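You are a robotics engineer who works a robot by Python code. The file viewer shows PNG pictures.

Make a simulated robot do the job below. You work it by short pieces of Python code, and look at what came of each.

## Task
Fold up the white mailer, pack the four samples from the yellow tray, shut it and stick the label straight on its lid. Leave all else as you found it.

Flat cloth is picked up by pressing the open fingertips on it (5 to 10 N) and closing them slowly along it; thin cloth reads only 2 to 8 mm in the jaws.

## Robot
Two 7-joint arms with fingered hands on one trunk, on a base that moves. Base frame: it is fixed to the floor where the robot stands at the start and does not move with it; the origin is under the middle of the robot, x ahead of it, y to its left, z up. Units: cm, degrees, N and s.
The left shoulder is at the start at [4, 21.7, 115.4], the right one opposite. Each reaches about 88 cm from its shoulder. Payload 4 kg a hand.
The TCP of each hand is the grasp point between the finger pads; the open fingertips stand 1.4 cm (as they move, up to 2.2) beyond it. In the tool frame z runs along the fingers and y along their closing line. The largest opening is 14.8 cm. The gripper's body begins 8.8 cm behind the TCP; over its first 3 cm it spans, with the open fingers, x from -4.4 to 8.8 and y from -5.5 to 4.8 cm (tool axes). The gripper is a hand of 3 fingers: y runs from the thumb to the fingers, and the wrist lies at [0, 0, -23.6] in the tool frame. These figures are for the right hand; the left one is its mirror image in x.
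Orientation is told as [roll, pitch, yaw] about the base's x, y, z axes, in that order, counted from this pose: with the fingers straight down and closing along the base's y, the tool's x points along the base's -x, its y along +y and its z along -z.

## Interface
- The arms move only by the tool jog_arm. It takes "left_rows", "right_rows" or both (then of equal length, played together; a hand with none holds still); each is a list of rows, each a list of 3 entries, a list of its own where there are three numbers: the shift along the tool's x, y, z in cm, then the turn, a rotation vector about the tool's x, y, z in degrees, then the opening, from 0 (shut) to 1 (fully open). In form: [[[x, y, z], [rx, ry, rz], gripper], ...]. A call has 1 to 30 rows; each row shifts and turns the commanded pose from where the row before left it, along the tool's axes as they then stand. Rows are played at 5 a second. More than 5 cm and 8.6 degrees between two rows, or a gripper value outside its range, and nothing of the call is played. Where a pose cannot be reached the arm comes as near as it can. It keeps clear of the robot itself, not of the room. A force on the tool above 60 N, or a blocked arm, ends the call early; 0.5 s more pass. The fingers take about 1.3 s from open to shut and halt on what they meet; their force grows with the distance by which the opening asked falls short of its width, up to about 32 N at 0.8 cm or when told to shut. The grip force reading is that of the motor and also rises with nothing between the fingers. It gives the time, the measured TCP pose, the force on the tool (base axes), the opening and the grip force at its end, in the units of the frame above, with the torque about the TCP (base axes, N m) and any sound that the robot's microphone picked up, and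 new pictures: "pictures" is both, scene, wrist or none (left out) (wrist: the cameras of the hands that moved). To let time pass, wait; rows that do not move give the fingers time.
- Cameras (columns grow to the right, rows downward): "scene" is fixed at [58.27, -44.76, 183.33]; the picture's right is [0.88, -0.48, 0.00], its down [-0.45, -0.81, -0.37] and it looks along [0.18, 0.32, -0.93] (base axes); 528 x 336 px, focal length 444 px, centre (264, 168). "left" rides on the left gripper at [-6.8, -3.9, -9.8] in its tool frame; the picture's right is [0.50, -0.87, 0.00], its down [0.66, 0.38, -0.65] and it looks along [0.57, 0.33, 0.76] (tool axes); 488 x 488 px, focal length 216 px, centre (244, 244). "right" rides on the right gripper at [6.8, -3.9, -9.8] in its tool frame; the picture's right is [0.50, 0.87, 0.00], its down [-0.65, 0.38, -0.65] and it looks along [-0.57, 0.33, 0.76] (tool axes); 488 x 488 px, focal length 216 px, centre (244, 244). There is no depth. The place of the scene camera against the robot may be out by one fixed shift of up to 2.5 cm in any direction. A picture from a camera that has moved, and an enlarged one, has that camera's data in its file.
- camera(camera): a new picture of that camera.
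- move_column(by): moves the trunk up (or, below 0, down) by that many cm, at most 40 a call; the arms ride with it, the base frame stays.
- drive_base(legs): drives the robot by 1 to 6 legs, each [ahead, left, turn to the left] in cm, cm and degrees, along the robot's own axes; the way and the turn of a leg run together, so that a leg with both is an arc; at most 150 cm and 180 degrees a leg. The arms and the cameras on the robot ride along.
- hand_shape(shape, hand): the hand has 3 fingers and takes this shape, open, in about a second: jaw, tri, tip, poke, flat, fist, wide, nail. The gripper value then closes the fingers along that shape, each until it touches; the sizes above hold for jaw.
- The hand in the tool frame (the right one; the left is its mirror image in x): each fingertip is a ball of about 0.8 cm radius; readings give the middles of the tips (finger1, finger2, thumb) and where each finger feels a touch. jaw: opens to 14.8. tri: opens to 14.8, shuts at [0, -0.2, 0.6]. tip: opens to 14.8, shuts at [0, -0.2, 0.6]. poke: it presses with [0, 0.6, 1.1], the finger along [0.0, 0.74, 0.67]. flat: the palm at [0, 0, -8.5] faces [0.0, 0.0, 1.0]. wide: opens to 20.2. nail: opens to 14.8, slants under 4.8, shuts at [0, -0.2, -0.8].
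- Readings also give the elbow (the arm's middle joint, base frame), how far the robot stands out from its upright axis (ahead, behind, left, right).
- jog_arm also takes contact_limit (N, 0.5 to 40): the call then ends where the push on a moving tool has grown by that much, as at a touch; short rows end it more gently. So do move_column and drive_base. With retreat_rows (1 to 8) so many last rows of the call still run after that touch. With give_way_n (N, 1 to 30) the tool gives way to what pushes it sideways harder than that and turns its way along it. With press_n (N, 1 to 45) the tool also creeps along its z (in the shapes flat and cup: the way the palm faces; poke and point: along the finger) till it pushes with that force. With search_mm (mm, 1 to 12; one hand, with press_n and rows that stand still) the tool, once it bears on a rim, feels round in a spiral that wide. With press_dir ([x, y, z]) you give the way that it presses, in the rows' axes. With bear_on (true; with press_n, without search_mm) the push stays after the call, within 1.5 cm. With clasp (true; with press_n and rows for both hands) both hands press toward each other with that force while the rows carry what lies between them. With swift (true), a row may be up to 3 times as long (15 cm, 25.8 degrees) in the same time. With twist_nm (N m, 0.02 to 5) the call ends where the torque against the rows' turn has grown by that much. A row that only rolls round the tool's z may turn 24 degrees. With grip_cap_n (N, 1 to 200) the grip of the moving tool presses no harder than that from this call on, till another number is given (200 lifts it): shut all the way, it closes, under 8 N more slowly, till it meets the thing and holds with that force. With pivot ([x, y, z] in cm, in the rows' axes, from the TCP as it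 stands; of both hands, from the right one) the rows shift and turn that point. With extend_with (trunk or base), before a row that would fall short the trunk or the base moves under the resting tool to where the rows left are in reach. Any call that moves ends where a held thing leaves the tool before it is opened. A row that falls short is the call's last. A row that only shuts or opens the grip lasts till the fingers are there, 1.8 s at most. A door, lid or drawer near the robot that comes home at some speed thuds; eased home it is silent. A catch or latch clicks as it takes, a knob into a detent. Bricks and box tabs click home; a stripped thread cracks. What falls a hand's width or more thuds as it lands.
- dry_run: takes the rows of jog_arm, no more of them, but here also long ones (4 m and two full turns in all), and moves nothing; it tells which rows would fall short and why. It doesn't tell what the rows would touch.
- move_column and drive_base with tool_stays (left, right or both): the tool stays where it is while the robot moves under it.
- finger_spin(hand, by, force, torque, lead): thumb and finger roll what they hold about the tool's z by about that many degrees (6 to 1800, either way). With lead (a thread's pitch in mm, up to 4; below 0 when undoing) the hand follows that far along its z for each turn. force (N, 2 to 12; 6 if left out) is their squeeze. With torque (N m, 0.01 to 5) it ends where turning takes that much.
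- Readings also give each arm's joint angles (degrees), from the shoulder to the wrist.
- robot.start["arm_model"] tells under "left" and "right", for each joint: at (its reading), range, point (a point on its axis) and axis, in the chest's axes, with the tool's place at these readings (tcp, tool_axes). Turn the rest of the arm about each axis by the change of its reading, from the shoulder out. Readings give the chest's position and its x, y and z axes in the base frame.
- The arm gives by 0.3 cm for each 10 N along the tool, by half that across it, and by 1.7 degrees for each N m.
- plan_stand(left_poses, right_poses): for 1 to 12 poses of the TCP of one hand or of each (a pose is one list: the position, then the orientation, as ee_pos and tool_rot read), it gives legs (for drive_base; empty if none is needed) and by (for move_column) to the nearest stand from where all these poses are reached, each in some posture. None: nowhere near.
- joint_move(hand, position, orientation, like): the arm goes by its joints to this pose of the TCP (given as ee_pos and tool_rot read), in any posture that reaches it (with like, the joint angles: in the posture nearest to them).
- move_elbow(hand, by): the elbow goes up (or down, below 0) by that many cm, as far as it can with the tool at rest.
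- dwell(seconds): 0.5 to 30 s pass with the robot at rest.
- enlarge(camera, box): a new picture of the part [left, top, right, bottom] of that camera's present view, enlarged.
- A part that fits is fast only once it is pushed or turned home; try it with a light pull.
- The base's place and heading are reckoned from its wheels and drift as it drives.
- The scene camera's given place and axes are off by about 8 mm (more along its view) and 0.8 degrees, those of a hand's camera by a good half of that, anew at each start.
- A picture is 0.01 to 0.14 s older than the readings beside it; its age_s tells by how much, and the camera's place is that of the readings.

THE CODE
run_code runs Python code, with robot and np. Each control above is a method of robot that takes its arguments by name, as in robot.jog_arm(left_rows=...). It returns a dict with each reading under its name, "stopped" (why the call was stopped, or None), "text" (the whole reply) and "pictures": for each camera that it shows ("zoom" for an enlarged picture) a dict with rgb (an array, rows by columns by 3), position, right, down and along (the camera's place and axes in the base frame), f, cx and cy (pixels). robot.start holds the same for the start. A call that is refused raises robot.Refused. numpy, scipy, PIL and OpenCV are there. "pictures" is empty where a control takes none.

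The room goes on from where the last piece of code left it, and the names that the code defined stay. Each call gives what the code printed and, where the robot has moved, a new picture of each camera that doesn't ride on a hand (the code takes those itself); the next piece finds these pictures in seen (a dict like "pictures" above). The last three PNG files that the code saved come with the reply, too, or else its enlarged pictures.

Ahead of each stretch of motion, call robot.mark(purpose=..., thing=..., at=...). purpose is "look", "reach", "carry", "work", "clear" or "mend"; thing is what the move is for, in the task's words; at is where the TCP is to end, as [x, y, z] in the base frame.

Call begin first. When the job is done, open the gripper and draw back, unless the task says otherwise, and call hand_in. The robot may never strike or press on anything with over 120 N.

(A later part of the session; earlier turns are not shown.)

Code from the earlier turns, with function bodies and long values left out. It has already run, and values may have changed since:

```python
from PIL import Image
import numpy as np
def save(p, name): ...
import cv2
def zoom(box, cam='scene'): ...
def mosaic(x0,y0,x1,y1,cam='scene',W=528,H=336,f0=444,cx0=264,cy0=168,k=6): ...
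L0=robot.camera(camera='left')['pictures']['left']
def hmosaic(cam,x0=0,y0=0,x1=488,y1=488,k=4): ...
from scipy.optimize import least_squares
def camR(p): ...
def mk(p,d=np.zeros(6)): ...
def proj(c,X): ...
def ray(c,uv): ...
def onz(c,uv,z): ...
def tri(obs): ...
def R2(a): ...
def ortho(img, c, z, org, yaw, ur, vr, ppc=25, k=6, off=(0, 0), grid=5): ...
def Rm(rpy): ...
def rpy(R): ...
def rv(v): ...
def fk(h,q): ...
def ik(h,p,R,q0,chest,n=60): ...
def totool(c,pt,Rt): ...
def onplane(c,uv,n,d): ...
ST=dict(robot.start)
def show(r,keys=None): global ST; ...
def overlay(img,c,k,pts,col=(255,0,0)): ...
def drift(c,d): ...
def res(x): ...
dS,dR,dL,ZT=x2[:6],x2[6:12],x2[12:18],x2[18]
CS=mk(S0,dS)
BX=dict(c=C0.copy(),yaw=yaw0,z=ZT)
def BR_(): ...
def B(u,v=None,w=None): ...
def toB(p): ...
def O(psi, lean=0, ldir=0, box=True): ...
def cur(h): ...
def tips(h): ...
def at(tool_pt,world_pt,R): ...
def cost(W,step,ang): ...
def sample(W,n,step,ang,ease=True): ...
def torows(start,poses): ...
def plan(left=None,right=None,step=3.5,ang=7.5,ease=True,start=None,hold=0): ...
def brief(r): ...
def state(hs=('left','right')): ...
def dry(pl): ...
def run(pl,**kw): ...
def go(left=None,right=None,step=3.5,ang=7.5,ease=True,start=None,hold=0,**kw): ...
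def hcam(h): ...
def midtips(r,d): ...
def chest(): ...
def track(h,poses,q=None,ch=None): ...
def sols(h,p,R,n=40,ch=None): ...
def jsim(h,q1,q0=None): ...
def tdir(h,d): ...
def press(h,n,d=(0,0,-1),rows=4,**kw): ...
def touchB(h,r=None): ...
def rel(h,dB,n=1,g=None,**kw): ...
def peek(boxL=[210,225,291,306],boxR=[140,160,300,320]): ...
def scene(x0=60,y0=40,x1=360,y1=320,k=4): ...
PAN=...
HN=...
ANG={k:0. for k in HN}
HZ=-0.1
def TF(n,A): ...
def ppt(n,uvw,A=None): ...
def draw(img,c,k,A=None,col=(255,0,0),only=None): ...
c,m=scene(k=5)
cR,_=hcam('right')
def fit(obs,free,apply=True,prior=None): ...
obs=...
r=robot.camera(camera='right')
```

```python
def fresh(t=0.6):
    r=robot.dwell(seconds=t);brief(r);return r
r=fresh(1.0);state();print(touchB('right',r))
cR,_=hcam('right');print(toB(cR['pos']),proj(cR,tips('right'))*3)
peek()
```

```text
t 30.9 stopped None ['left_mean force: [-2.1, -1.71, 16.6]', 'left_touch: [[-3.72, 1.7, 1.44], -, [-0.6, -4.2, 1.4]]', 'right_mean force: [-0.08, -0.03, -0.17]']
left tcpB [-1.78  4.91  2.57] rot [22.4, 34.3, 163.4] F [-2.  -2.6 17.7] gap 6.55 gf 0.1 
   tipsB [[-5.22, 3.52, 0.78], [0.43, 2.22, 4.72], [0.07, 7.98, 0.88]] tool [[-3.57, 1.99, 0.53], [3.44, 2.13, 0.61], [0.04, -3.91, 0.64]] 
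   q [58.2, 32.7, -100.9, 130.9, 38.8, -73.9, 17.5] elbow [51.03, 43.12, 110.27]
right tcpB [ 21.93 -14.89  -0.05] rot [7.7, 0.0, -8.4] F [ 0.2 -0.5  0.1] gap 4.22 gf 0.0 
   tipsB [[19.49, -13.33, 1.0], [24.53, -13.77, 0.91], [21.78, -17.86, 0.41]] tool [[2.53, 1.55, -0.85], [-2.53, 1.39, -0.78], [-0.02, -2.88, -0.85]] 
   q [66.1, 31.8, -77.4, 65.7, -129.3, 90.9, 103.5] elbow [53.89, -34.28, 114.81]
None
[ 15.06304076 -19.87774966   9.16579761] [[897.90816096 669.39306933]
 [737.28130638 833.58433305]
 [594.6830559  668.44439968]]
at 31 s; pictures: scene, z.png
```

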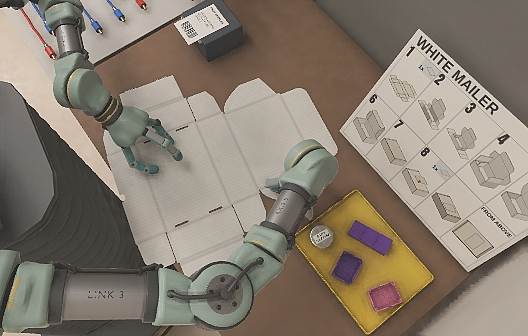

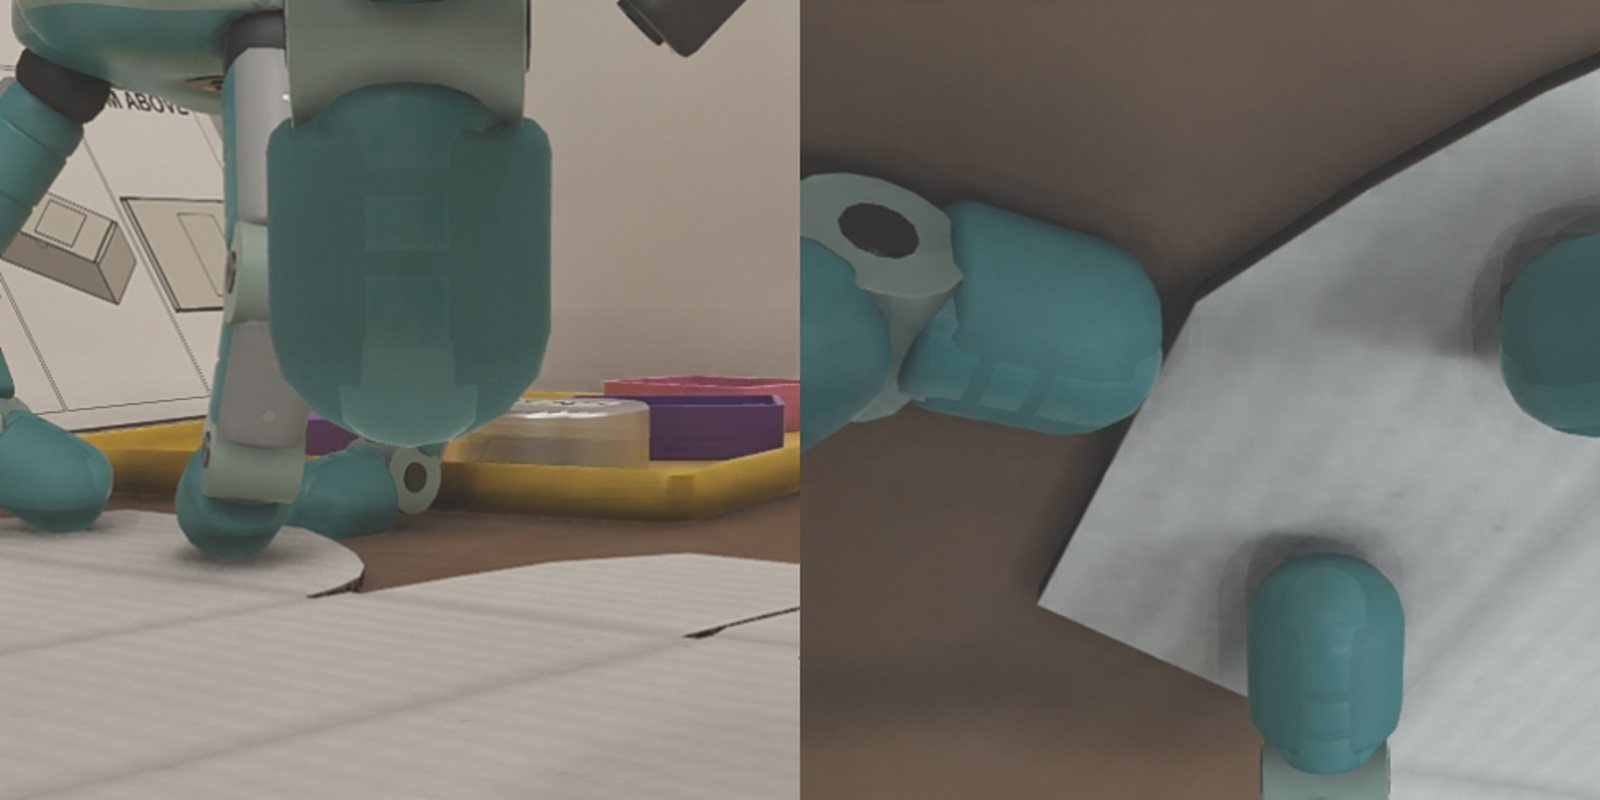

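```python
p,R,g=cur('right')
robot.mark(purpose='clear',thing='lid of the white mailer',at=(p+[0,-3,7]).tolist())
r=go(right=[(p+[0,-0.4,2.5],R,0.28),(p+[0,-3,7],R,0.28)],step=3)
robot.mark(purpose='reach',thing='make room to draw the white mailer over the table edge',at=ST['left_ee_pos'])
r=robot.drive_base(legs=[[-16,-3.7,7.5]],tool_stays='left');show(r,())
r=fresh();state()
c,m=scene(k=5);Image.fromarray(draw(m,c,5)).save('s.png')
cR,_=hcam('right');Image.fromarray(draw(hmosaic('right',k=3),cR,3)).save('r.png')
cL,_=hcam('left');Image.fromarray(draw(hmosaic('left',k=3),cL,3)[:900]).save('l.png')
```

```text
rows 5 | every row is in reach
t 32.6 stopped None ['left_touch: [[-3.9, 1.83, 1.48], -, [-0.53, -4.53, 1.38]]', "right joints allow a turn about the tool's z of: [90.0, -280.0]"]
   right err [0.05 0.02 0.21] 0.0
t: 36.9
left_ee_pos: [57.36, 3.49, 89.15]
left_tool_rot: [22.8, 33.6, 163.6]
left_ft_force: [-5.1, 4.3, 15.3]
left_still pressing with: 14
left_torque: [0.12, 0.37, -0.09]
left_finger_gap: 6.55
left_grasp_force: 0.0
left_shape: jaw
left_fingertips: [[-3.74, 1.99, 0.61], [3.44, 2.13, 0.61], [0.04, -3.96, 0.6]]
left_touch: [[-3.89, 1.59, 1.49], -, [-0.51, -4.41, 1.49]]
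left_joint angles: [75.8, 25.4, -107.8, 97.0, 62.7, -36.2, -21.2]
left_elbow: [36.48, 38.68, 118.38]
right_ee_pos: [66.52, -18.5, 93.58]
right_tool_rot: [7.6, 0.1, -1.2]
right_ft_force: [-1.6, 0.0, -1.2]
right_torque: [-0.01, -0.01, -0.03]
right_finger_gap: 4.22
right_grasp_force: 0.0
right_shape: nail
right_fingertips: [[2.53, 1.55, -0.85], [-2.53, 1.39, -0.78], [-0.02, -2.88, -0.85]]
right_joint angles: [73.0, 37.4, -78.2, 71.3, -127.4, 98.2, 100.8]
right_elbow: [42.82, -37.56, 119.4]
trunk travel left (down, up): [-44.6, 6.0]
robot x, y, heading: [4.49, -0.78, 7.6]
stands out: [66.9, 27.6, 41.9, 48.8]
chest position: [4.82, -0.59, 127.69]
chest axes: [[0.9917, 0.1288, -0.003], [-0.1288, 0.9917, -0.0001], [0.003, 0.0005, 1.0]]
t 37.5 stopped None ['left_mean force: [-4.28, 3.59, 13.59]', 'left_touch: [[-3.84, 1.76, 1.57], -, [-0.53, -4.43, 1.45]]', 'right_mean force: [-0.15, 0.18, 0.07]']
left tcpB [-1.74  5.25  2.7 ] rot [22.8, 33.6, 163.6] F [-3.5  3.4 13.8] gap 6.59 gf 0.0 
   tipsB [[-5.26, 3.72, 0.93], [0.5, 2.56, 4.83], [0.01, 8.5, 1.04]] tool [[-3.61, 2.11, 0.6], [3.44, 2.13, 0.61], [-0.02, -4.03, 0.46]] 
   q [75.7, 25.3, -107.7, 97.0, 62.6, -36.2, -21.1] elbow [36.51, 38.45, 117.99]
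right tcpB [  9.35 -15.81   7.15] rot [7.6, 0.1, -1.2] F [-0.2 -0.7  0. ] gap 4.22 gf 0.1 
   tipsB [[6.73, -14.56, 8.21], [11.79, -14.36, 8.11], [9.58, -18.77, 7.62]] tool [[2.53, 1.55, -0.85], [-2.53, 1.39, -0.78], [-0.02, -2.88, -0.85]] 
   q [73.0, 37.4, -78.2, 71.3, -127.4, 98.2, 100.8] elbow [42.82, -37.56, 119.4]
at 37 s; pictures: scene, s.png, r.png, l.png
```

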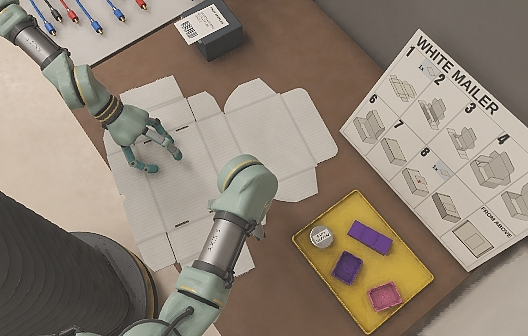

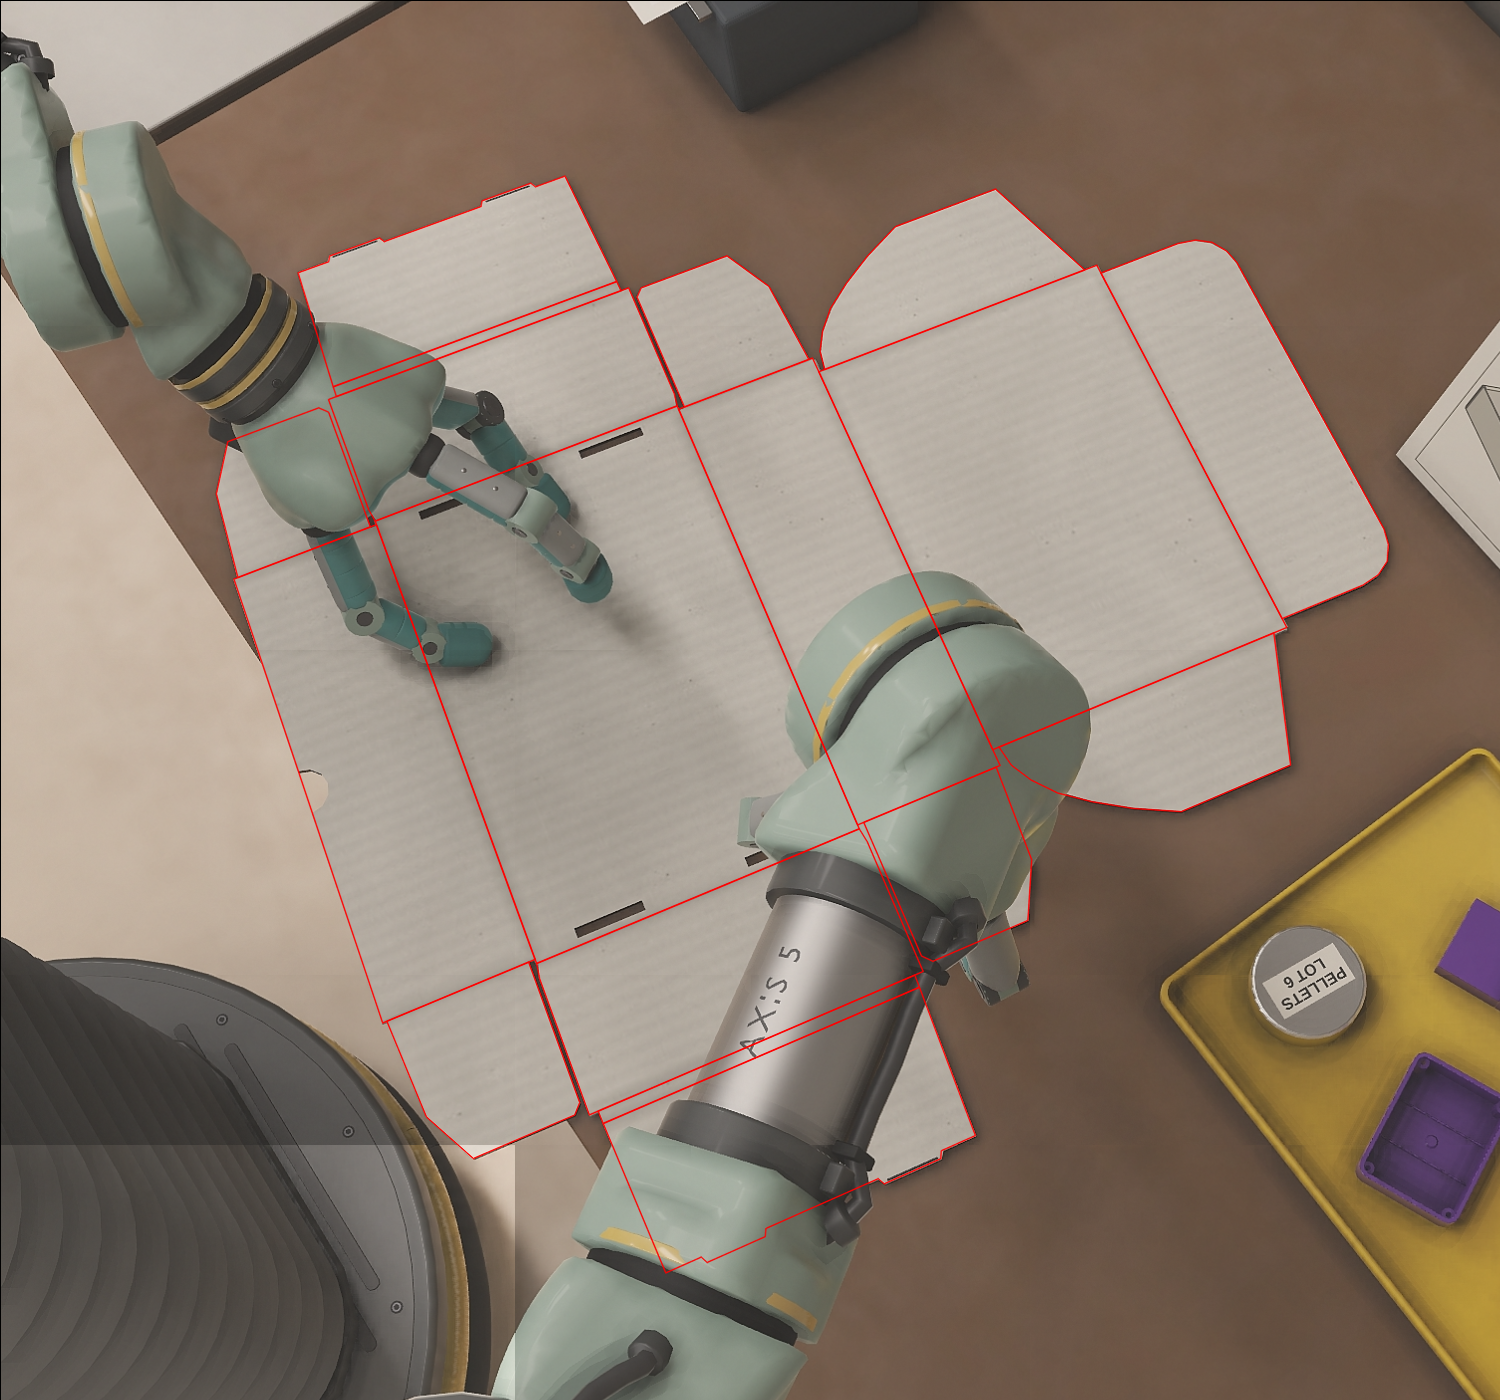

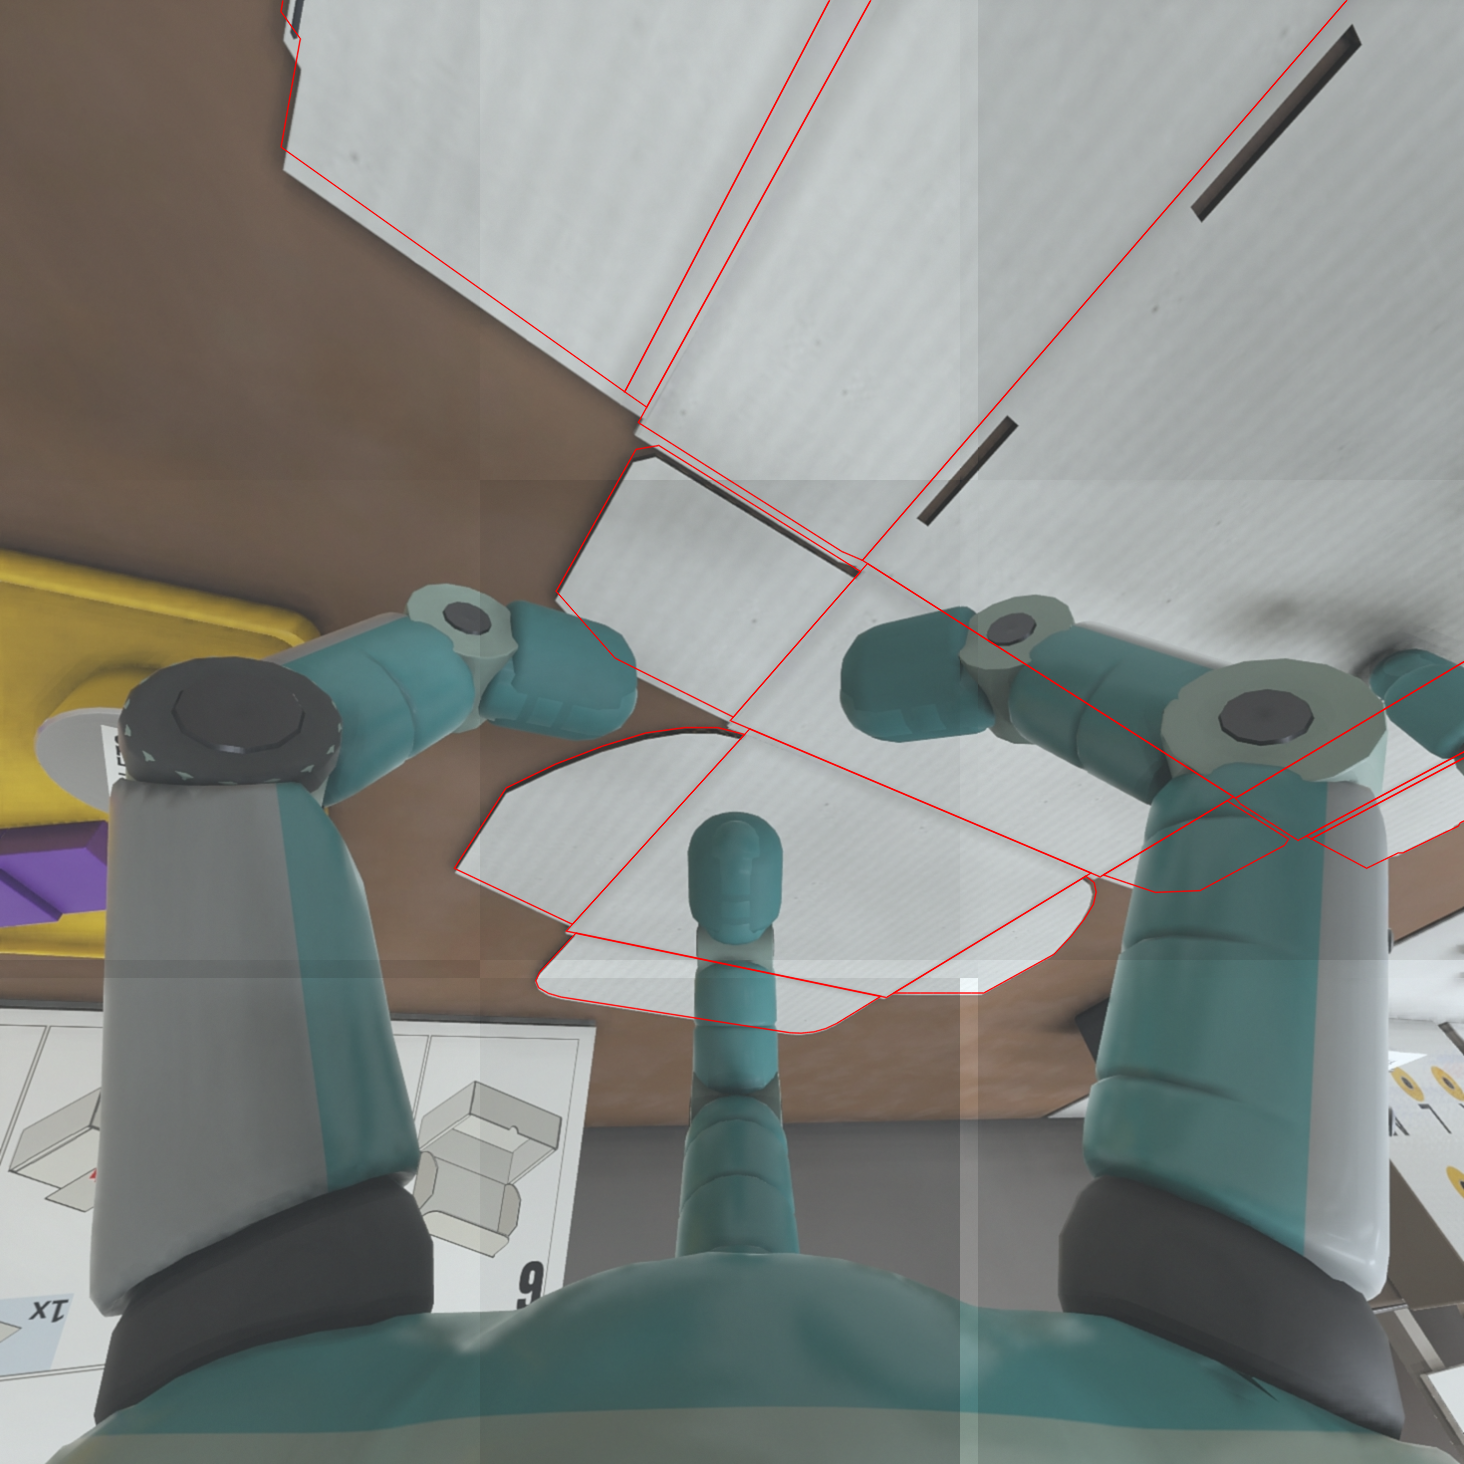

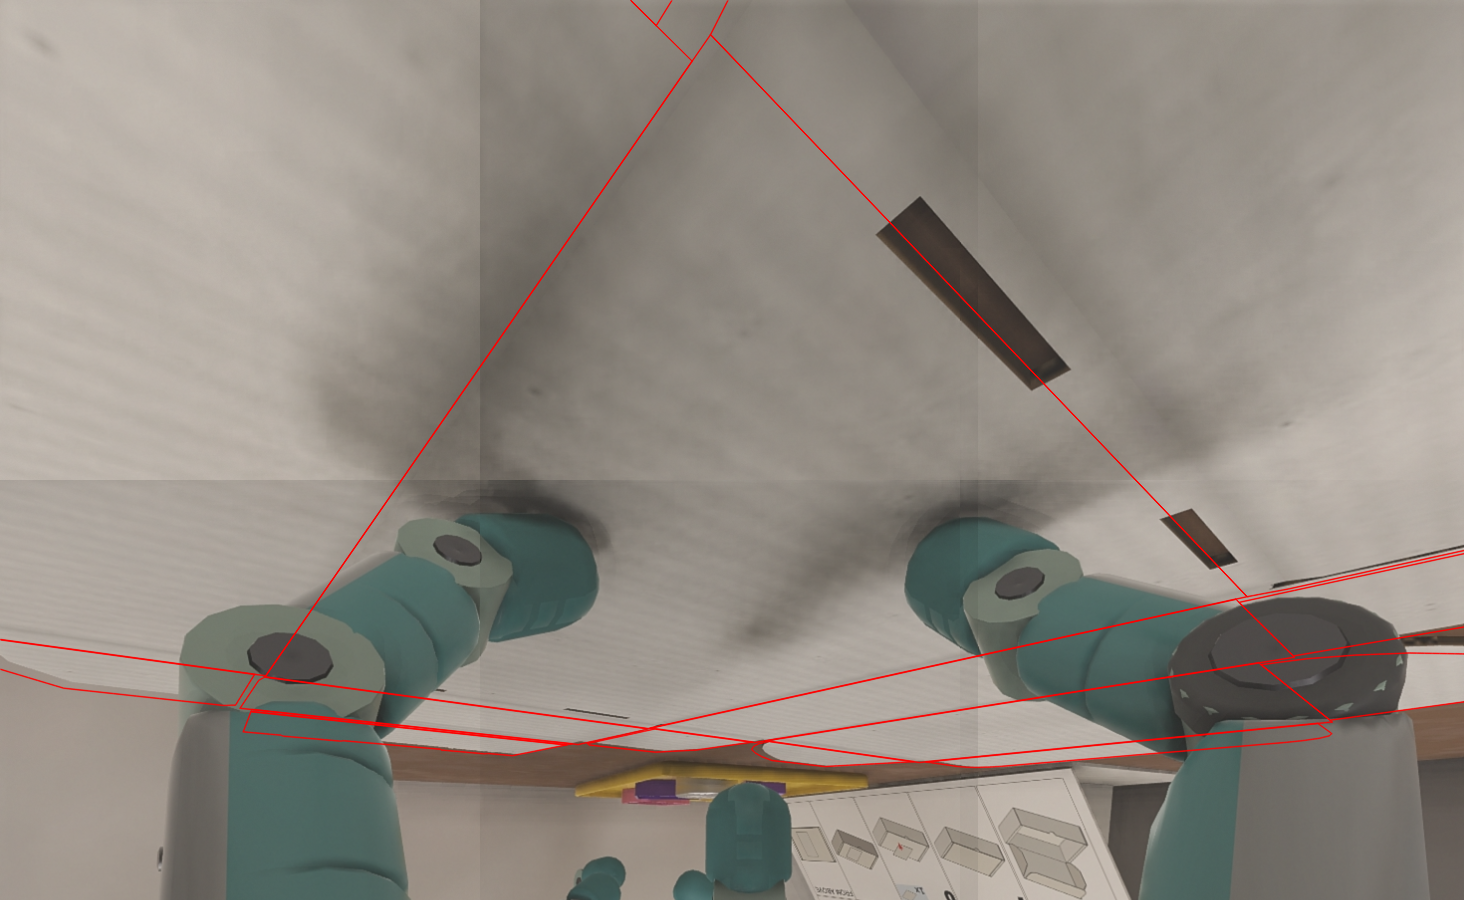

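```python
obR=[('inR',(7.03,-26.33),cR,(284,170),3),('beR',(12.88,-18.62),cR,(555,601),3),('wingR',(26.73,-16.8),cR,(455,871),3),('wingR',(21.24,-16.8),cR,(506,793),3)]
obR+=[('base',uv,cR,px,3) for uv,px in [((-5.6,-11.35),(1352,25)),((-5.6,-10.9),(1361,43)),((-2.45,-10.9),(1201,222)),((-2.45,-11.35),(1191,208)),((2.45,-11.35),(1008,416)),((2.45,-10.9),(1018,425)),((5.6,-10.9),(927,526)),((5.6,-11.35),(917,518))]]
obL=[('base',uv,cL,px,3) for uv,px in [((-5.6,11.35),(920,196)),((-5.6,10.9),(876,234)),((-2.45,10.9),(1032,390)),((-2.45,11.35),(1071,369)),((2.45,11.35),(1192,508)),((2.45,10.9),(1160,519)),((5.6,10.9),(1211,570)),((5.6,11.35),(1238,562))]]
print(BX)
fit(obR,['x','y','yaw','z'],False);fit(obL,['x','y','yaw','z'],False);fit(obR+obL,['x','y','yaw','z'],False)
# table edge from the first scene picture and the first left picture
E=[onz(CS,(90+0/6,60+478/6),ZT-0.25),onz(CS,(90+131/6,60+671/6),ZT-0.25),onz(CS,(90+624/6,60+1411/6),ZT-0.25),onz(CS,(90+683/6,60+1499/6),ZT-0.25),onz(mk(L0,dL),(612/4,835/4),ZT-0.25),onz(mk(L0,dL),(1228/4,301/4),ZT-0.25)]
E=np.array(E);k_,b_=np.polyfit(E[:,1],E[:,0],1);print(E.round(2),k_,b_,np.degrees(np.arctan(-k_)),(E[:,0]-k_*E[:,1]-b_).round(2))
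```

```text
{'c': array([58.64926928, -1.94169278]), 'yaw': np.float64(-5.165646870285681), 'z': np.float64(86.41548127929846)}
{'x': np.float64(58.96), 'y': np.float64(-1.87), 'yaw': np.float64(-5.15), 'z': np.float64(86.37)} res cm [0.03 0.02 0.05 0.01 0.03 0.05 0.02 0.05 0.04 0.02 0.02 0.01]
{'x': np.float64(58.78), 'y': np.float64(-1.36), 'yaw': np.float64(-5.14), 'z': np.float64(86.27)} res cm [0.01 0.02 0.01 0.02 0.02 0.02 0.03 0.  ]
{'x': np.float64(58.97), 'y': np.float64(-1.61), 'yaw': np.float64(-5.46), 'z': np.float64(86.13)} res cm [0.58 0.32 0.29 0.31 0.28 0.35 0.13 0.11 0.1  0.12 0.17 0.15 0.26 0.2
 0.17 0.22 0.3  0.24 0.34 0.35]
[[ 43.1   16.88  86.17]
 [ 44.61   6.59  86.17]
 [ 49.36 -27.68  86.17]
 [ 49.87 -31.31  86.17]
 [ 40.76  34.16  86.17]
 [ 44.68   6.38  86.17]] -0.13933183742247987 45.51227876893386 7.932059979640262 [-0.06  0.01 -0.01 -0.    0.01  0.05]
at 37 s; pictures: none, as the robot has not moved
```

```python
DR=np.array([0.27,0.2,-0.08])
CS=dict(CS,pos=CS['pos']+DR);BX['c']=BX['c']+DR[:2];BX['z']+=DR[2];ZT=BX['z']
EDGE=dict(x0=45.81,k=-0.1393)
def edge_u(v):
    a=B(0,v,0);d=BR_()[:,0];return (EDGE['x0']+EDGE['k']*a[1]-a[0])/(d[0]-EDGE['k']*d[1])
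def carry_with_box(h,c1,yaw1,n=6):
    p,R,g=cur(h);c0=np.array([*BX['c'],0]);c1=np.array([*c1,0]);W=[]
    for t in np.linspace(0,1,n+1)[1:]:
        Q=rv([0,0,(yaw1-BX['yaw'])*t]);W.append((Q@(p-c0)+c0+(c1-c0)*t,Q@R,g))
    return W
W=carry_with_box('left',(48.6,-1.0),7.9)
robot.mark(purpose='work',thing='slide the white mailer over the table edge',at=W[-1][0].tolist())
r=go(left=W,step=0.9,ang=3,press_n=9,press_dir=tdir('left',[0,0,-1]),bear_on=True)
BX['c']=np.array([48.6,-1.0]);BX['yaw']=7.9
r=fresh();state(['left']);print(touchB('left',r))
c,m=scene(30,40,330,336,k=5);Image.fromarray(draw(m,c,5)).save('s.png')
```

```text
rows 15 | every row is in reach
t 40.9 stopped None ['left_touch: [[-3.89, 1.64, 1.5], -, [-0.37, -4.57, 1.4]]', "left joints allow a turn about the tool's z of: [240.0, -210.0]"]
   left err [ 0.47 -0.18 -0.12] 0.6
t 41.5 stopped None ['left_mean force: [3.94, -0.47, 9.18]', 'left_touch: [[-3.81, 1.72, 1.4], -, [-0.33, -4.46, 1.38]]', 'right_mean force: [-0.03, 0.01, 0.2]']
left tcpB [-1.59  4.72  2.67] rot [22.8, 34.1, 176.5] F [ 2.9 -0.9 10.3] gap 6.69 gf 0.0 
   tipsB [[-5.09, 3.21, 0.87], [0.63, 2.03, 4.82], [0.32, 8.04, 0.84]] tool [[-3.61, 2.11, 0.6], [3.44, 2.13, 0.61], [-0.02, -4.2, 0.62]] 
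   q [60.0, 30.7, -98.3, 124.4, 41.5, -72.7, 18.9] elbow [31.22, 40.72, 110.93]
[[-4.76, 3.19, 0.02], None, [0.5, 7.95, 0.0]]
at 42 s; pictures: scene, s.png
```

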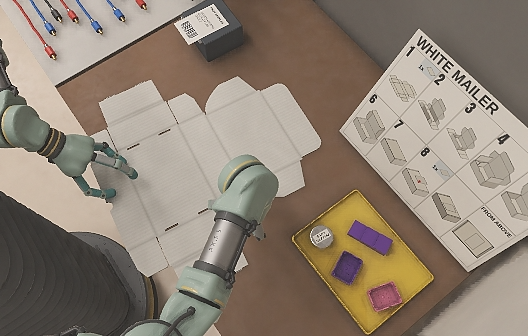

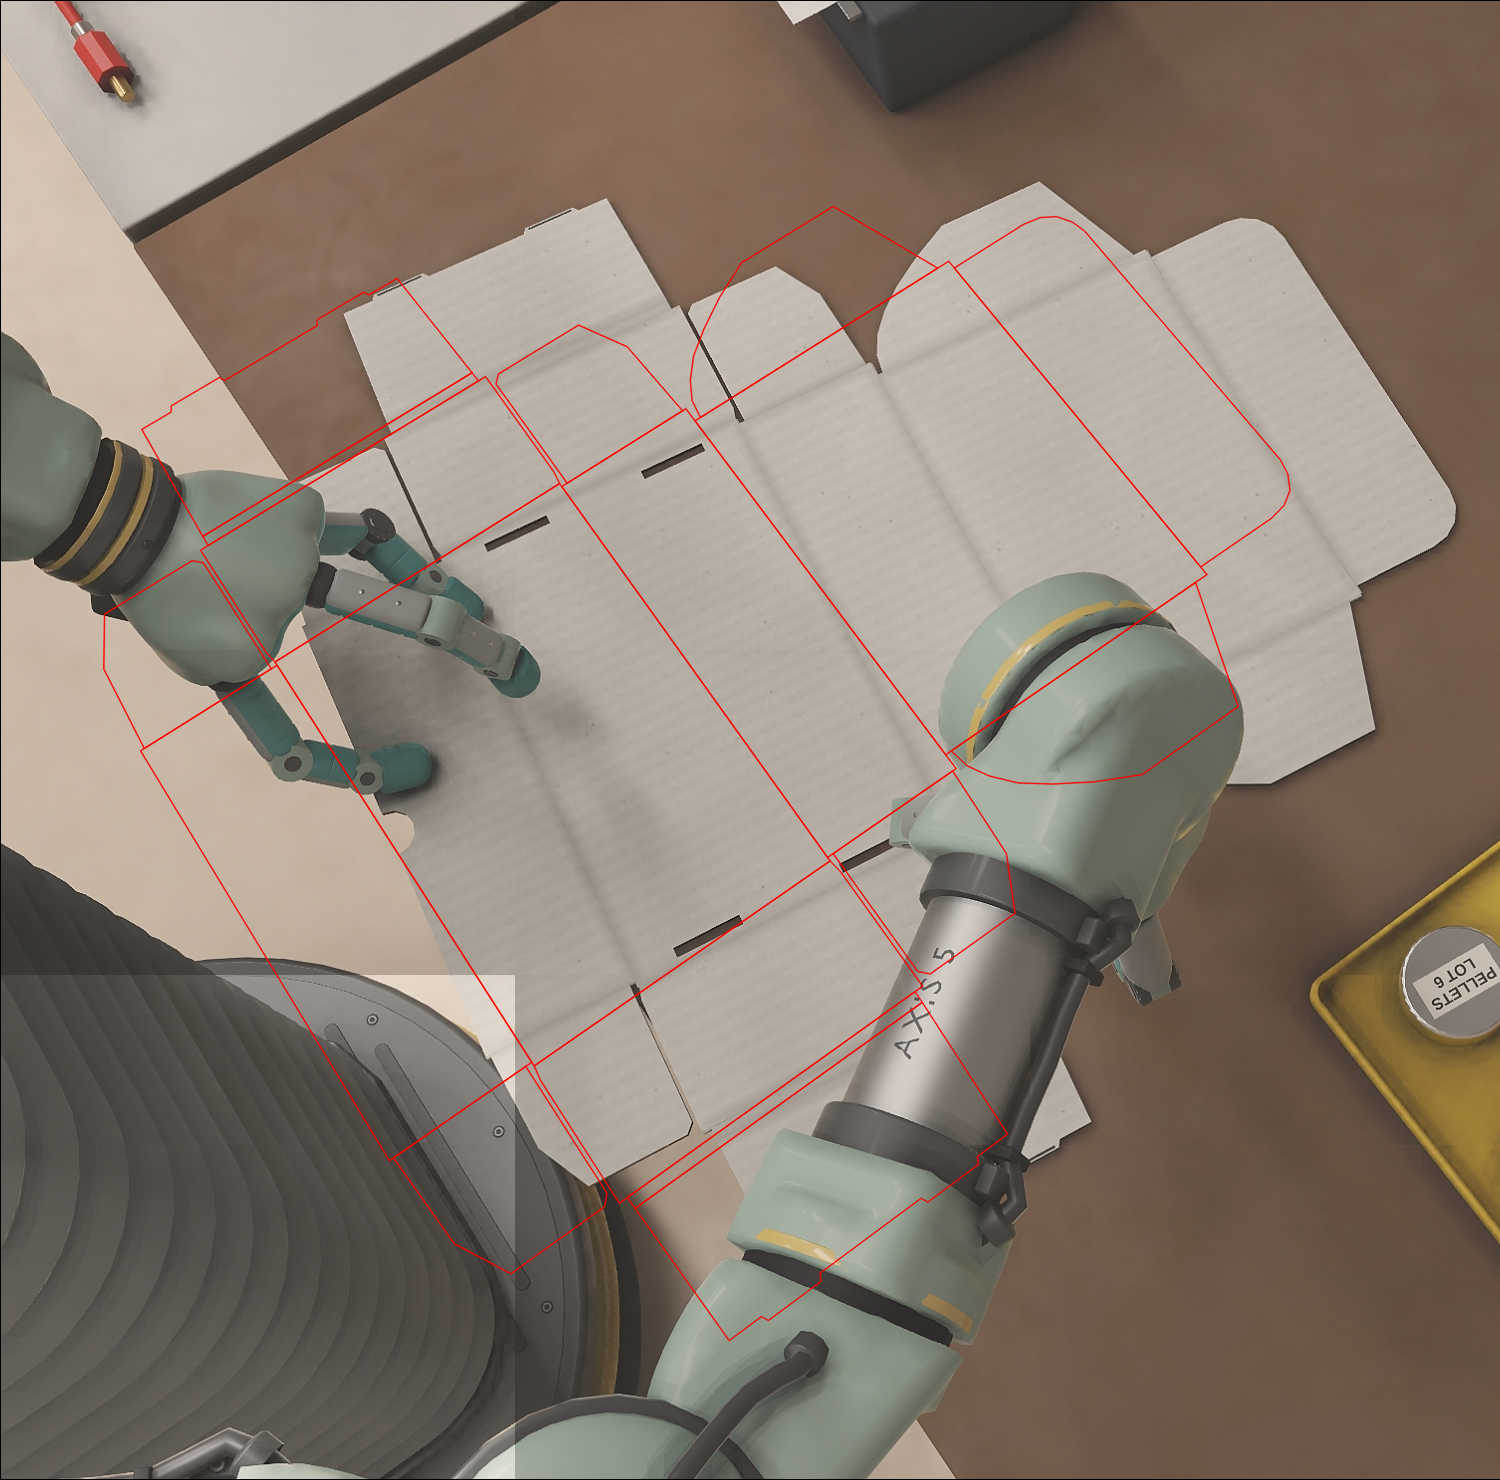

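```python
obs=[('inL',(-7.03,26.33),c,(344,314),5),('inL',(7.03,26.33),c,(607,199),5),('base',(7.78,11.53),c,(741,420),5),('base',(-7.8,11.55),c,(438,560),5),('base',(-7.8,-11.55),c,(634,986),5),('wingL',(26.72,16.8),c,(1039,182),5),('wingR',(26.73,-16.8),c,(1375,729),5),('inR',(7.03,-26.33),c,(1091,1122),5)]
fit(obs,['x','y','yaw'])
state();print([ (v,round(edge_u(v),1)) for v in(-26,-18,-11,0,5,11,18,26)])
```

```text
{'x': np.float64(55.71), 'y': np.float64(-0.97), 'yaw': np.float64(-0.45)} res cm [0.01 0.04 0.05 0.08 0.05 0.05 0.04 0.03]
left tcpB [-9.36  4.36  2.67] rot [22.8, 34.1, 176.5] F [ 3.  -0.5 10.3] gap 6.69 gf 0.0 
   tipsB [[-12.61, 2.35, 0.87], [-6.78, 2.02, 4.82], [-7.95, 7.92, 0.84]] tool [[-3.61, 2.11, 0.6], [3.44, 2.13, 0.61], [-0.02, -4.2, 0.62]] 
   q [60.0, 30.7, -98.3, 124.4, 41.5, -72.7, 18.9] elbow [31.22, 40.72, 110.93]
right tcpB [ 10.94 -17.66   7.11] rot [7.7, 0.1, -1.2] F [ 0.8  0.1 -0.3] gap 4.22 gf 0.0 
   tipsB [[8.43, -16.21, 8.17], [13.49, -16.42, 8.07], [10.92, -20.63, 7.57]] tool [[2.53, 1.55, -0.85], [-2.53, 1.39, -0.78], [-0.02, -2.88, -0.85]] 
   q [73.0, 37.5, -78.1, 71.5, -127.4, 98.2, 100.9] elbow [43.21, -37.45, 119.6]
[(-26, np.float64(-5.9)), (-18, np.float64(-7.1)), (-11, np.float64(-8.2)), (0, np.float64(-9.8)), (5, np.float64(-10.5)), (11, np.float64(-11.4)), (18, np.float64(-12.4)), (26, np.float64(-13.6))]
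at 42 s; pictures: none, as the robot has not moved
```

```python
def finger_chain(shape,g):
    # (radius, z) of base, pip, dip, tip
    if shape=='nail' and g<0.32:
        r=0.8+g*7.4; return [(3.8,-9.3),(6.3-(2.9-r)*0.55,-4.9+(2.9-r)*0.2),(r+2.07,-2.0),(r,-0.8)]
    r=0.8+g*7.4;t=np.interp
    return [(3.8,-9.3),(t(g,[0,.45,1],[4.6,5.9,6.5]),t(g,[0,.45,1],[-4.2,-4.6,-5.0])),(t(g,[0,.45,1],[2.3,5.0,7.6]),t(g,[0,.45,1],[-1.7,-1.9,-2.05])),(r,0.6)]
SHAPE={'left':'jaw','right':'nail'}
def spheres(h,g,shape=None):
    shape=shape or SHAPE[h];m=1 if h=='right' else -1;S=[];N=[]
    for nm,a in (('f1',30),('f2',150),('th',270)):
        d=np.array([m*np.cos(np.radians(a)),np.sin(np.radians(a))]);ch=np.array(finger_chain(shape,g))
        if shape=='poke': ch=np.array(POKE['th' if nm=='th' else 'f'])
        for i in range(3):
            for t in np.linspace(0,1,6):
                r,z=ch[i]+(ch[i+1]-ch[i])*t;S.append([*(d*r),z,[1.1,1.0,0.9][i]]);N.append(nm+str(i))
        S.append([*(d*3.3),-10.8,2.2]);N.append('body')
    for z,r in ((-12,3.9),(-15,3.4),(-18,3.4),(-21,4.8),(-23.6,5.6)): S.append([0,0,z,r]);N.append('wrist%g'%z)
    S.append([m*7.3,-4.2,-10.7,1.9]);N.append('cam');S.append([m*4.8,-2.8,-11.8,1.0]);N.append('cam')
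    return np.array(S),N
def wsph(h,pose,shape=None):
    S,N=spheres(h,pose[2],shape);return S[:,:3]@pose[1].T+pose[0],S[:,3],N
def pdist(n,XB,A):
    R,t=TF(n,A);q=(XB-t)@R;poly=np.array(PAN[n],np.float32)
    d=np.array([cv2.pointPolygonTest(poly,(float(a),float(b)),True) for a,b in q[:,:2]])
    return np.hypot(np.minimum(d,0),q[:,2]+0.1)-0.1,q
def clear(h,pose,A=None,other=None,lim=0.8,shape=None):
    A=dict(ANG,**(A or {}));X,r,N=wsph(h,pose,shape);XB=toB(X);o=[]
    for n in PAN:
        d,q=pdist(n,XB,A);d=d-r;i=d.argmin()
        if d[i]<lim:o.append('%s~%s %.1f%s'%(N[i],n,d[i],'i' if q[i,2]>-0.1 else 'o'))
    ex=np.minimum(X[:,0]-EDGE['x0']-EDGE['k']*X[:,1],0);d=np.hypot(ex,np.maximum(X[:,2]-ZT+0.2,0))-r;i=d.argmin()
    if d[i]<lim:o.append('%s~table %.1f'%(N[i],d[i]))
    if other is not None:
        Y,s,M=wsph('left' if h=='right' else 'right',other);D=np.linalg.norm(X[:,None]-Y[None],axis=2)-r[:,None]-s[None];i,j=np.unravel_index(D.argmin(),D.shape)
        if D[i,j]<2.5:o.append('%s~other %s %.1f'%(N[i],M[j],D[i,j]))
    return ', '.join(o)
def tipT(h,f,g,shape=None):
    a={'f1':30,'f2':150,'th':270}[f];r,z=finger_chain(shape or SHAPE[h],g)[-1];m=1 if h=='right' else -1
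    return np.array([m*r*np.cos(np.radians(a)),r*np.sin(np.radians(a)),z])
def chestR(): return np.array(ST['chest axes']).T
def ikw(h,p,R,q0,dz=0):
    C=chestR();c=np.array(ST['chest position'])+[0,0,dz]+C@[0.3,0,-0.3]
    q,e,pts=ik(h,C.T@(np.array(p)-c),C.T@R,q0,np.zeros(3));return q,e,pts@C.T+c
def track(h,poses,q=None,dz=0,pr=True):
    q=np.array(ST[h+'_joint angles'] if q is None else q,float)
    for p,R,*_ in poses:
        q,e,pts=ikw(h,p,R,q,dz)
        if pr:print(q.round().astype(int),'err %.1f'%e,'elbow',pts[3].round().astype(int),'wall %.0f'%walld(pts[3]))
    return q
def walld(p): return (p[1]+62-0.14*(p[0]-42.5))*0.99
def jsim(h,q1,q0=None):
    q0=np.array(ST[h+'_joint angles'] if q0 is None else q0);C=chestR();c=np.array(ST['chest position'])
    for t in np.linspace(0,1,9):
        p,R,pts,_=fk(h,q0+(q1-q0)*t);print(round(t,2),(C@p+c).round(),(C@R[:,2]).round(2),'elbow',(C@pts[3]+c).round())
RLh=O(120,25,90);pLh=at(midtips(4.1,210),B(2.3,8.5,0.85),RLh);HL=(pLh,RLh,0.45)
gF=0.45;F1=tipT('right','f1',gF)
def frontpose(th):
    e=np.interp(th,[0,40],[1.8,1.1]);a=np.radians(th);r=np.interp(th,[0,60],[5.9,5.3])
    R=O(np.interp(th,[0,90],[55,40]),np.interp(th,[0,110],[35,5]),np.interp(th,[0,90],[205,230]))
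    return (at(F1,B(-7.65-r*np.cos(a)-e*np.sin(a),-8.5,-0.1+r*np.sin(a)-e*np.cos(a)),R),R,gF)
for th in (0,15,30,45,60,75,90,105,120,135): print(th,clear('right',frontpose(th),{'front':th},HL),'| L:',clear('left',HL,{'front':th}))
ps=[frontpose(t) for t in (0,30,60,90,120)]
print('+');track('right',ps);print('-');track('right',ps,q=[65,32,-95,125,50,-80,0])
```

```text
0 th2~base 0.8i, f12~front -0.3o | L: f12~base -0.1i, f12~table 0.1
15 f12~front -0.2o | L: f12~base -0.1i, f12~table 0.1
30 f12~front -0.2o | L: f12~base -0.1i, f12~table 0.1
45 f12~front -0.1o | L: f12~base -0.1i, f12~table 0.1
60 f12~front 0.1o | L: f12~base -0.1i, f12~table 0.1
75 f12~front 0.1o | L: f12~base -0.1i, f12~table 0.1
90 f12~front 0.1o | L: f12~base -0.1i, f12~table 0.1
105 f12~front 0.1o | L: f12~base -0.1i, f12~table 0.1
120 f12~front 0.1o | L: f12~base -0.1i, f10~front 0.4i, f10~feL 0.4i, f12~table 0.1
135 f12~front 0.1o | L: f12~base -0.1i, f11~front -1.0i, f11~feL -0.7i, f12~table 0.1
+
[  95   15 -145  141 -162   89  170] err 13.8 elbow [ 48 -25 128] wall 36
[  91   36 -131  136 -162   74  149] err 4.9 elbow [ 45 -37 126] wall 25
[  96   37 -127  128 -145   62  142] err 0.0 elbow [ 45 -37 129] wall 24
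[ 100   33 -127  117 -122   59  130] err 0.0 elbow [ 45 -36 131] wall 26
[ 100   29 -128  106 -110   61  118] err 0.0 elbow [ 46 -33 131] wall 28
-
[  60   42 -107  136   42  -97   -2] err 0.0 elbow [ 39 -40 112] wall 22
[  69   44 -103  136   59  -89   -5] err 0.0 elbow [ 40 -41 116] wall 21
[  76   43 -101  128   77  -83  -12] err 0.0 elbow [ 42 -41 120] wall 21
[  82   40 -101  117   94  -83  -18] err 0.0 elbow [ 43 -39 122] wall 23
[  83   35 -102  106  102  -85  -24] err 0.0 elbow [ 45 -36 123] wall 25
at 42 s; pictures: none, as the robot has not moved
```

```python
RRh=O(60,25,270);pRh=at(midtips(4.1,330),B(2.0,-7.5,0.85),RRh);HR=(pRh,RRh,0.45)
F1L=tipT('left','f1',gF)
def frontpose(th,du=0,dw=0,v=6.5):
    e=np.interp(th,[0,40],[2.0,1.05]);a=np.radians(th);r=np.interp(th,[0,60],[5.9,5.3])
    R=O(150,np.interp(th,[0,110],[38,8]),np.interp(th,[0,90],[175,140]))
    return (at(F1L,B(-7.65-r*np.cos(a)-e*np.sin(a)+du,v,-0.1+r*np.sin(a)-e*np.cos(a)+dw),R),R,gF)
pre=[frontpose(0,-2.2,4.2),frontpose(0,-3.2,1.5),frontpose(0,-2.6,0)]
for P in pre: print('pre',clear('left',P,{},HR))
for th in (0,15,30,45,60,75,90,105,120,135): print(th,clear('left',frontpose(th),{'front':th},HR),'| R:',clear('right',HR,{'front':th}))
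track('left',pre+[frontpose(t) for t in (0,30,60,90,120)]);track('right',[HR])
pl=plan(left=pre+[frontpose(t) for t in (0,30,60,90,120)],right=[HR]);dry(pl)
```

```text
pre 
pre 
pre th2~front 0.6i
0 f12~front 0.1o | R: f12~base -0.1i, f12~table 0.1
15 f12~front 0.1o | R: f12~base -0.1i, f12~table 0.1
30 f12~front -0.0o | R: f12~base -0.1i, f12~table 0.1
45 f12~front 0.0o | R: f12~base -0.1i, f12~table 0.1
60 f12~front 0.0o | R: f12~base -0.1i, f12~table 0.1
75 f12~front 0.1o | R: f12~base -0.1i, f12~table 0.1
90 f12~front 0.0o | R: f12~base -0.1i, f12~table 0.1
105 f12~front 0.1o | R: f12~base -0.1i, f12~table 0.1
120 f12~front 0.0o | R: f12~base -0.1i, f10~front 0.1i, f10~feR 0.4i, f12~table 0.1
135 f12~front 0.1o | R: f12~base -0.1i, f11~front -1.0o, f10~feR -0.1o, f12~table 0.1
[  66   18 -107  134   63 -124   32] err 0.0 elbow [ 37  34 112] wall 96
[  63   18 -110  132   58 -123   32] err 0.0 elbow [ 36  34 110] wall 96
[  62   18 -111  129   54 -118   29] err 0.0 elbow [ 36  34 110] wall 96
[  64   18 -111  125   53 -111   24] err 0.0 elbow [ 36  34 111] wall 96
[  72   22 -106  126   62  -96   14] err 0.0 elbow [ 37  37 116] wall 98
[  78   23 -102  118   76  -84   -1] err 0.0 elbow [ 38  37 120] wall 99
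[  82   20 -102  106   93  -80  -15] err 0.0 elbow [ 39  35 122] wall 97
[  84   15 -102   94  102  -83  -23] err 0.0 elbow [ 40  33 123] wall 94
[  61   39  -77   92 -119   76   64] err 0.0 elbow [ 41 -39 113] wall 23
rows 14 | every row is in reach
at 42 s; pictures: scene
```

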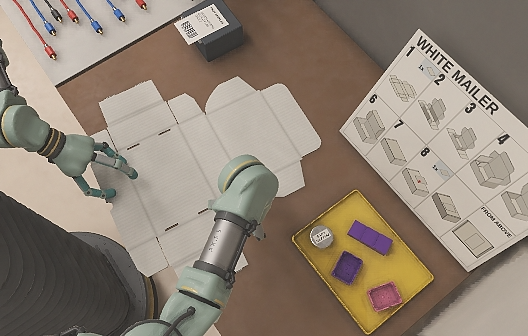

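```python
pRh=at(midtips(4.1,330),B(2.6,-7.5,0.85),RRh);HR=(pRh,RRh,0.45)
p,R,g=cur('left')
robot.mark(purpose='reach',thing='front wall of the white mailer',at=pre[2][0].tolist())
r=go(left=[(p+[0,0,2],R,g)]+pre,right=[(pRh+[1.5,-1.5,3],O(45,20,270),0.45),(pRh+[0,0,0.5],RRh,0.45)],step=2.5)
robot.mark(purpose='work',thing='hold the base of the white mailer down',at=pRh.tolist())
r=press('right',14,bear_on=True)
r=fresh();state()
def views(kS=4,kH=2,A=None,box=(30,40,330,336)):
    global cS,cL,cR,mS,mL,mR
    cS,mS=scene(*box,k=kS);cL,_=hcam('left');cR,_=hcam('right');mL=hmosaic('left',k=kH);mR=hmosaic('right',k=kH)
    redraw(kS,kH,A)
def redraw(kS=4,kH=2,A=None):
    Image.fromarray(draw(mS,cS,kS,A)).save('s.png');Image.fromarray(np.hstack([draw(mL,cL,kH,A),draw(mR,cR,kH,A)])).save('h.png')
views()
```

```text
rows 11 | every row is in reach
t 44.3 stopped None ["left joints allow a turn about the tool's z of: [230.0, -200.0]", "right joints allow a turn about the tool's z of: [140.0, -240.0]"]
   left err [-0.11 -0.08 -0.58] 0.5
   right err [0.12 0.1  0.01] 0.2
t 45.8 stopped None ['left_mean force: [-0.15, -0.06, -0.25]', 'right_mean force: [0.12, -1.07, 9.8]', 'right_touch: [[3.58, 1.71, 1.09], -, [0.44, -4.19, 1.11]]', "right joints allow a turn about the tool's z of: [140.0, -240.0]"]
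t 46.4 stopped None ['left_mean force: [-0.03, -0.16, -0.11]', 'right_mean force: [-1.36, -1.1, 16.69]', 'right_touch: [[3.68, 1.66, 1.15], -, [0.49, -4.31, 1.1]]']
left tcpB [-13.54   6.54   0.55] rot [-18.0, 33.5, 144.3] F [-0.2  0.2 -0.8] gap 6.66 gf 0.1 
   tipsB [[-16.5, 6.4, -2.46], [-11.7, 2.99, 1.42], [-11.48, 10.14, 1.18]] tool [[-3.61, 2.11, 0.6], [3.44, 2.13, 0.61], [0.01, -4.16, 0.57]] 
   q [62.7, 17.4, -112.9, 128.4, 53.3, -116.9, 30.1] elbow [35.53, 33.37, 109.94]
right tcpB [ 2.63 -5.72  1.97] rot [12.7, -21.6, 57.4] F [-0.9 -1.3 17. ] gap 6.69 gf 0.1 
   tipsB [[-0.95, -7.33, 0.84], [2.61, -1.78, 3.47], [6.24, -7.47, 0.84]] tool [[3.45, 2.15, 0.33], [-3.64, 2.09, 0.3], [0.01, -4.16, 0.31]] 
   q [61.0, 38.2, -76.3, 89.6, -119.6, 75.7, 62.2] elbow [40.2, -38.37, 113.7]
at 46 s; pictures: scene, s.png, h.png
```

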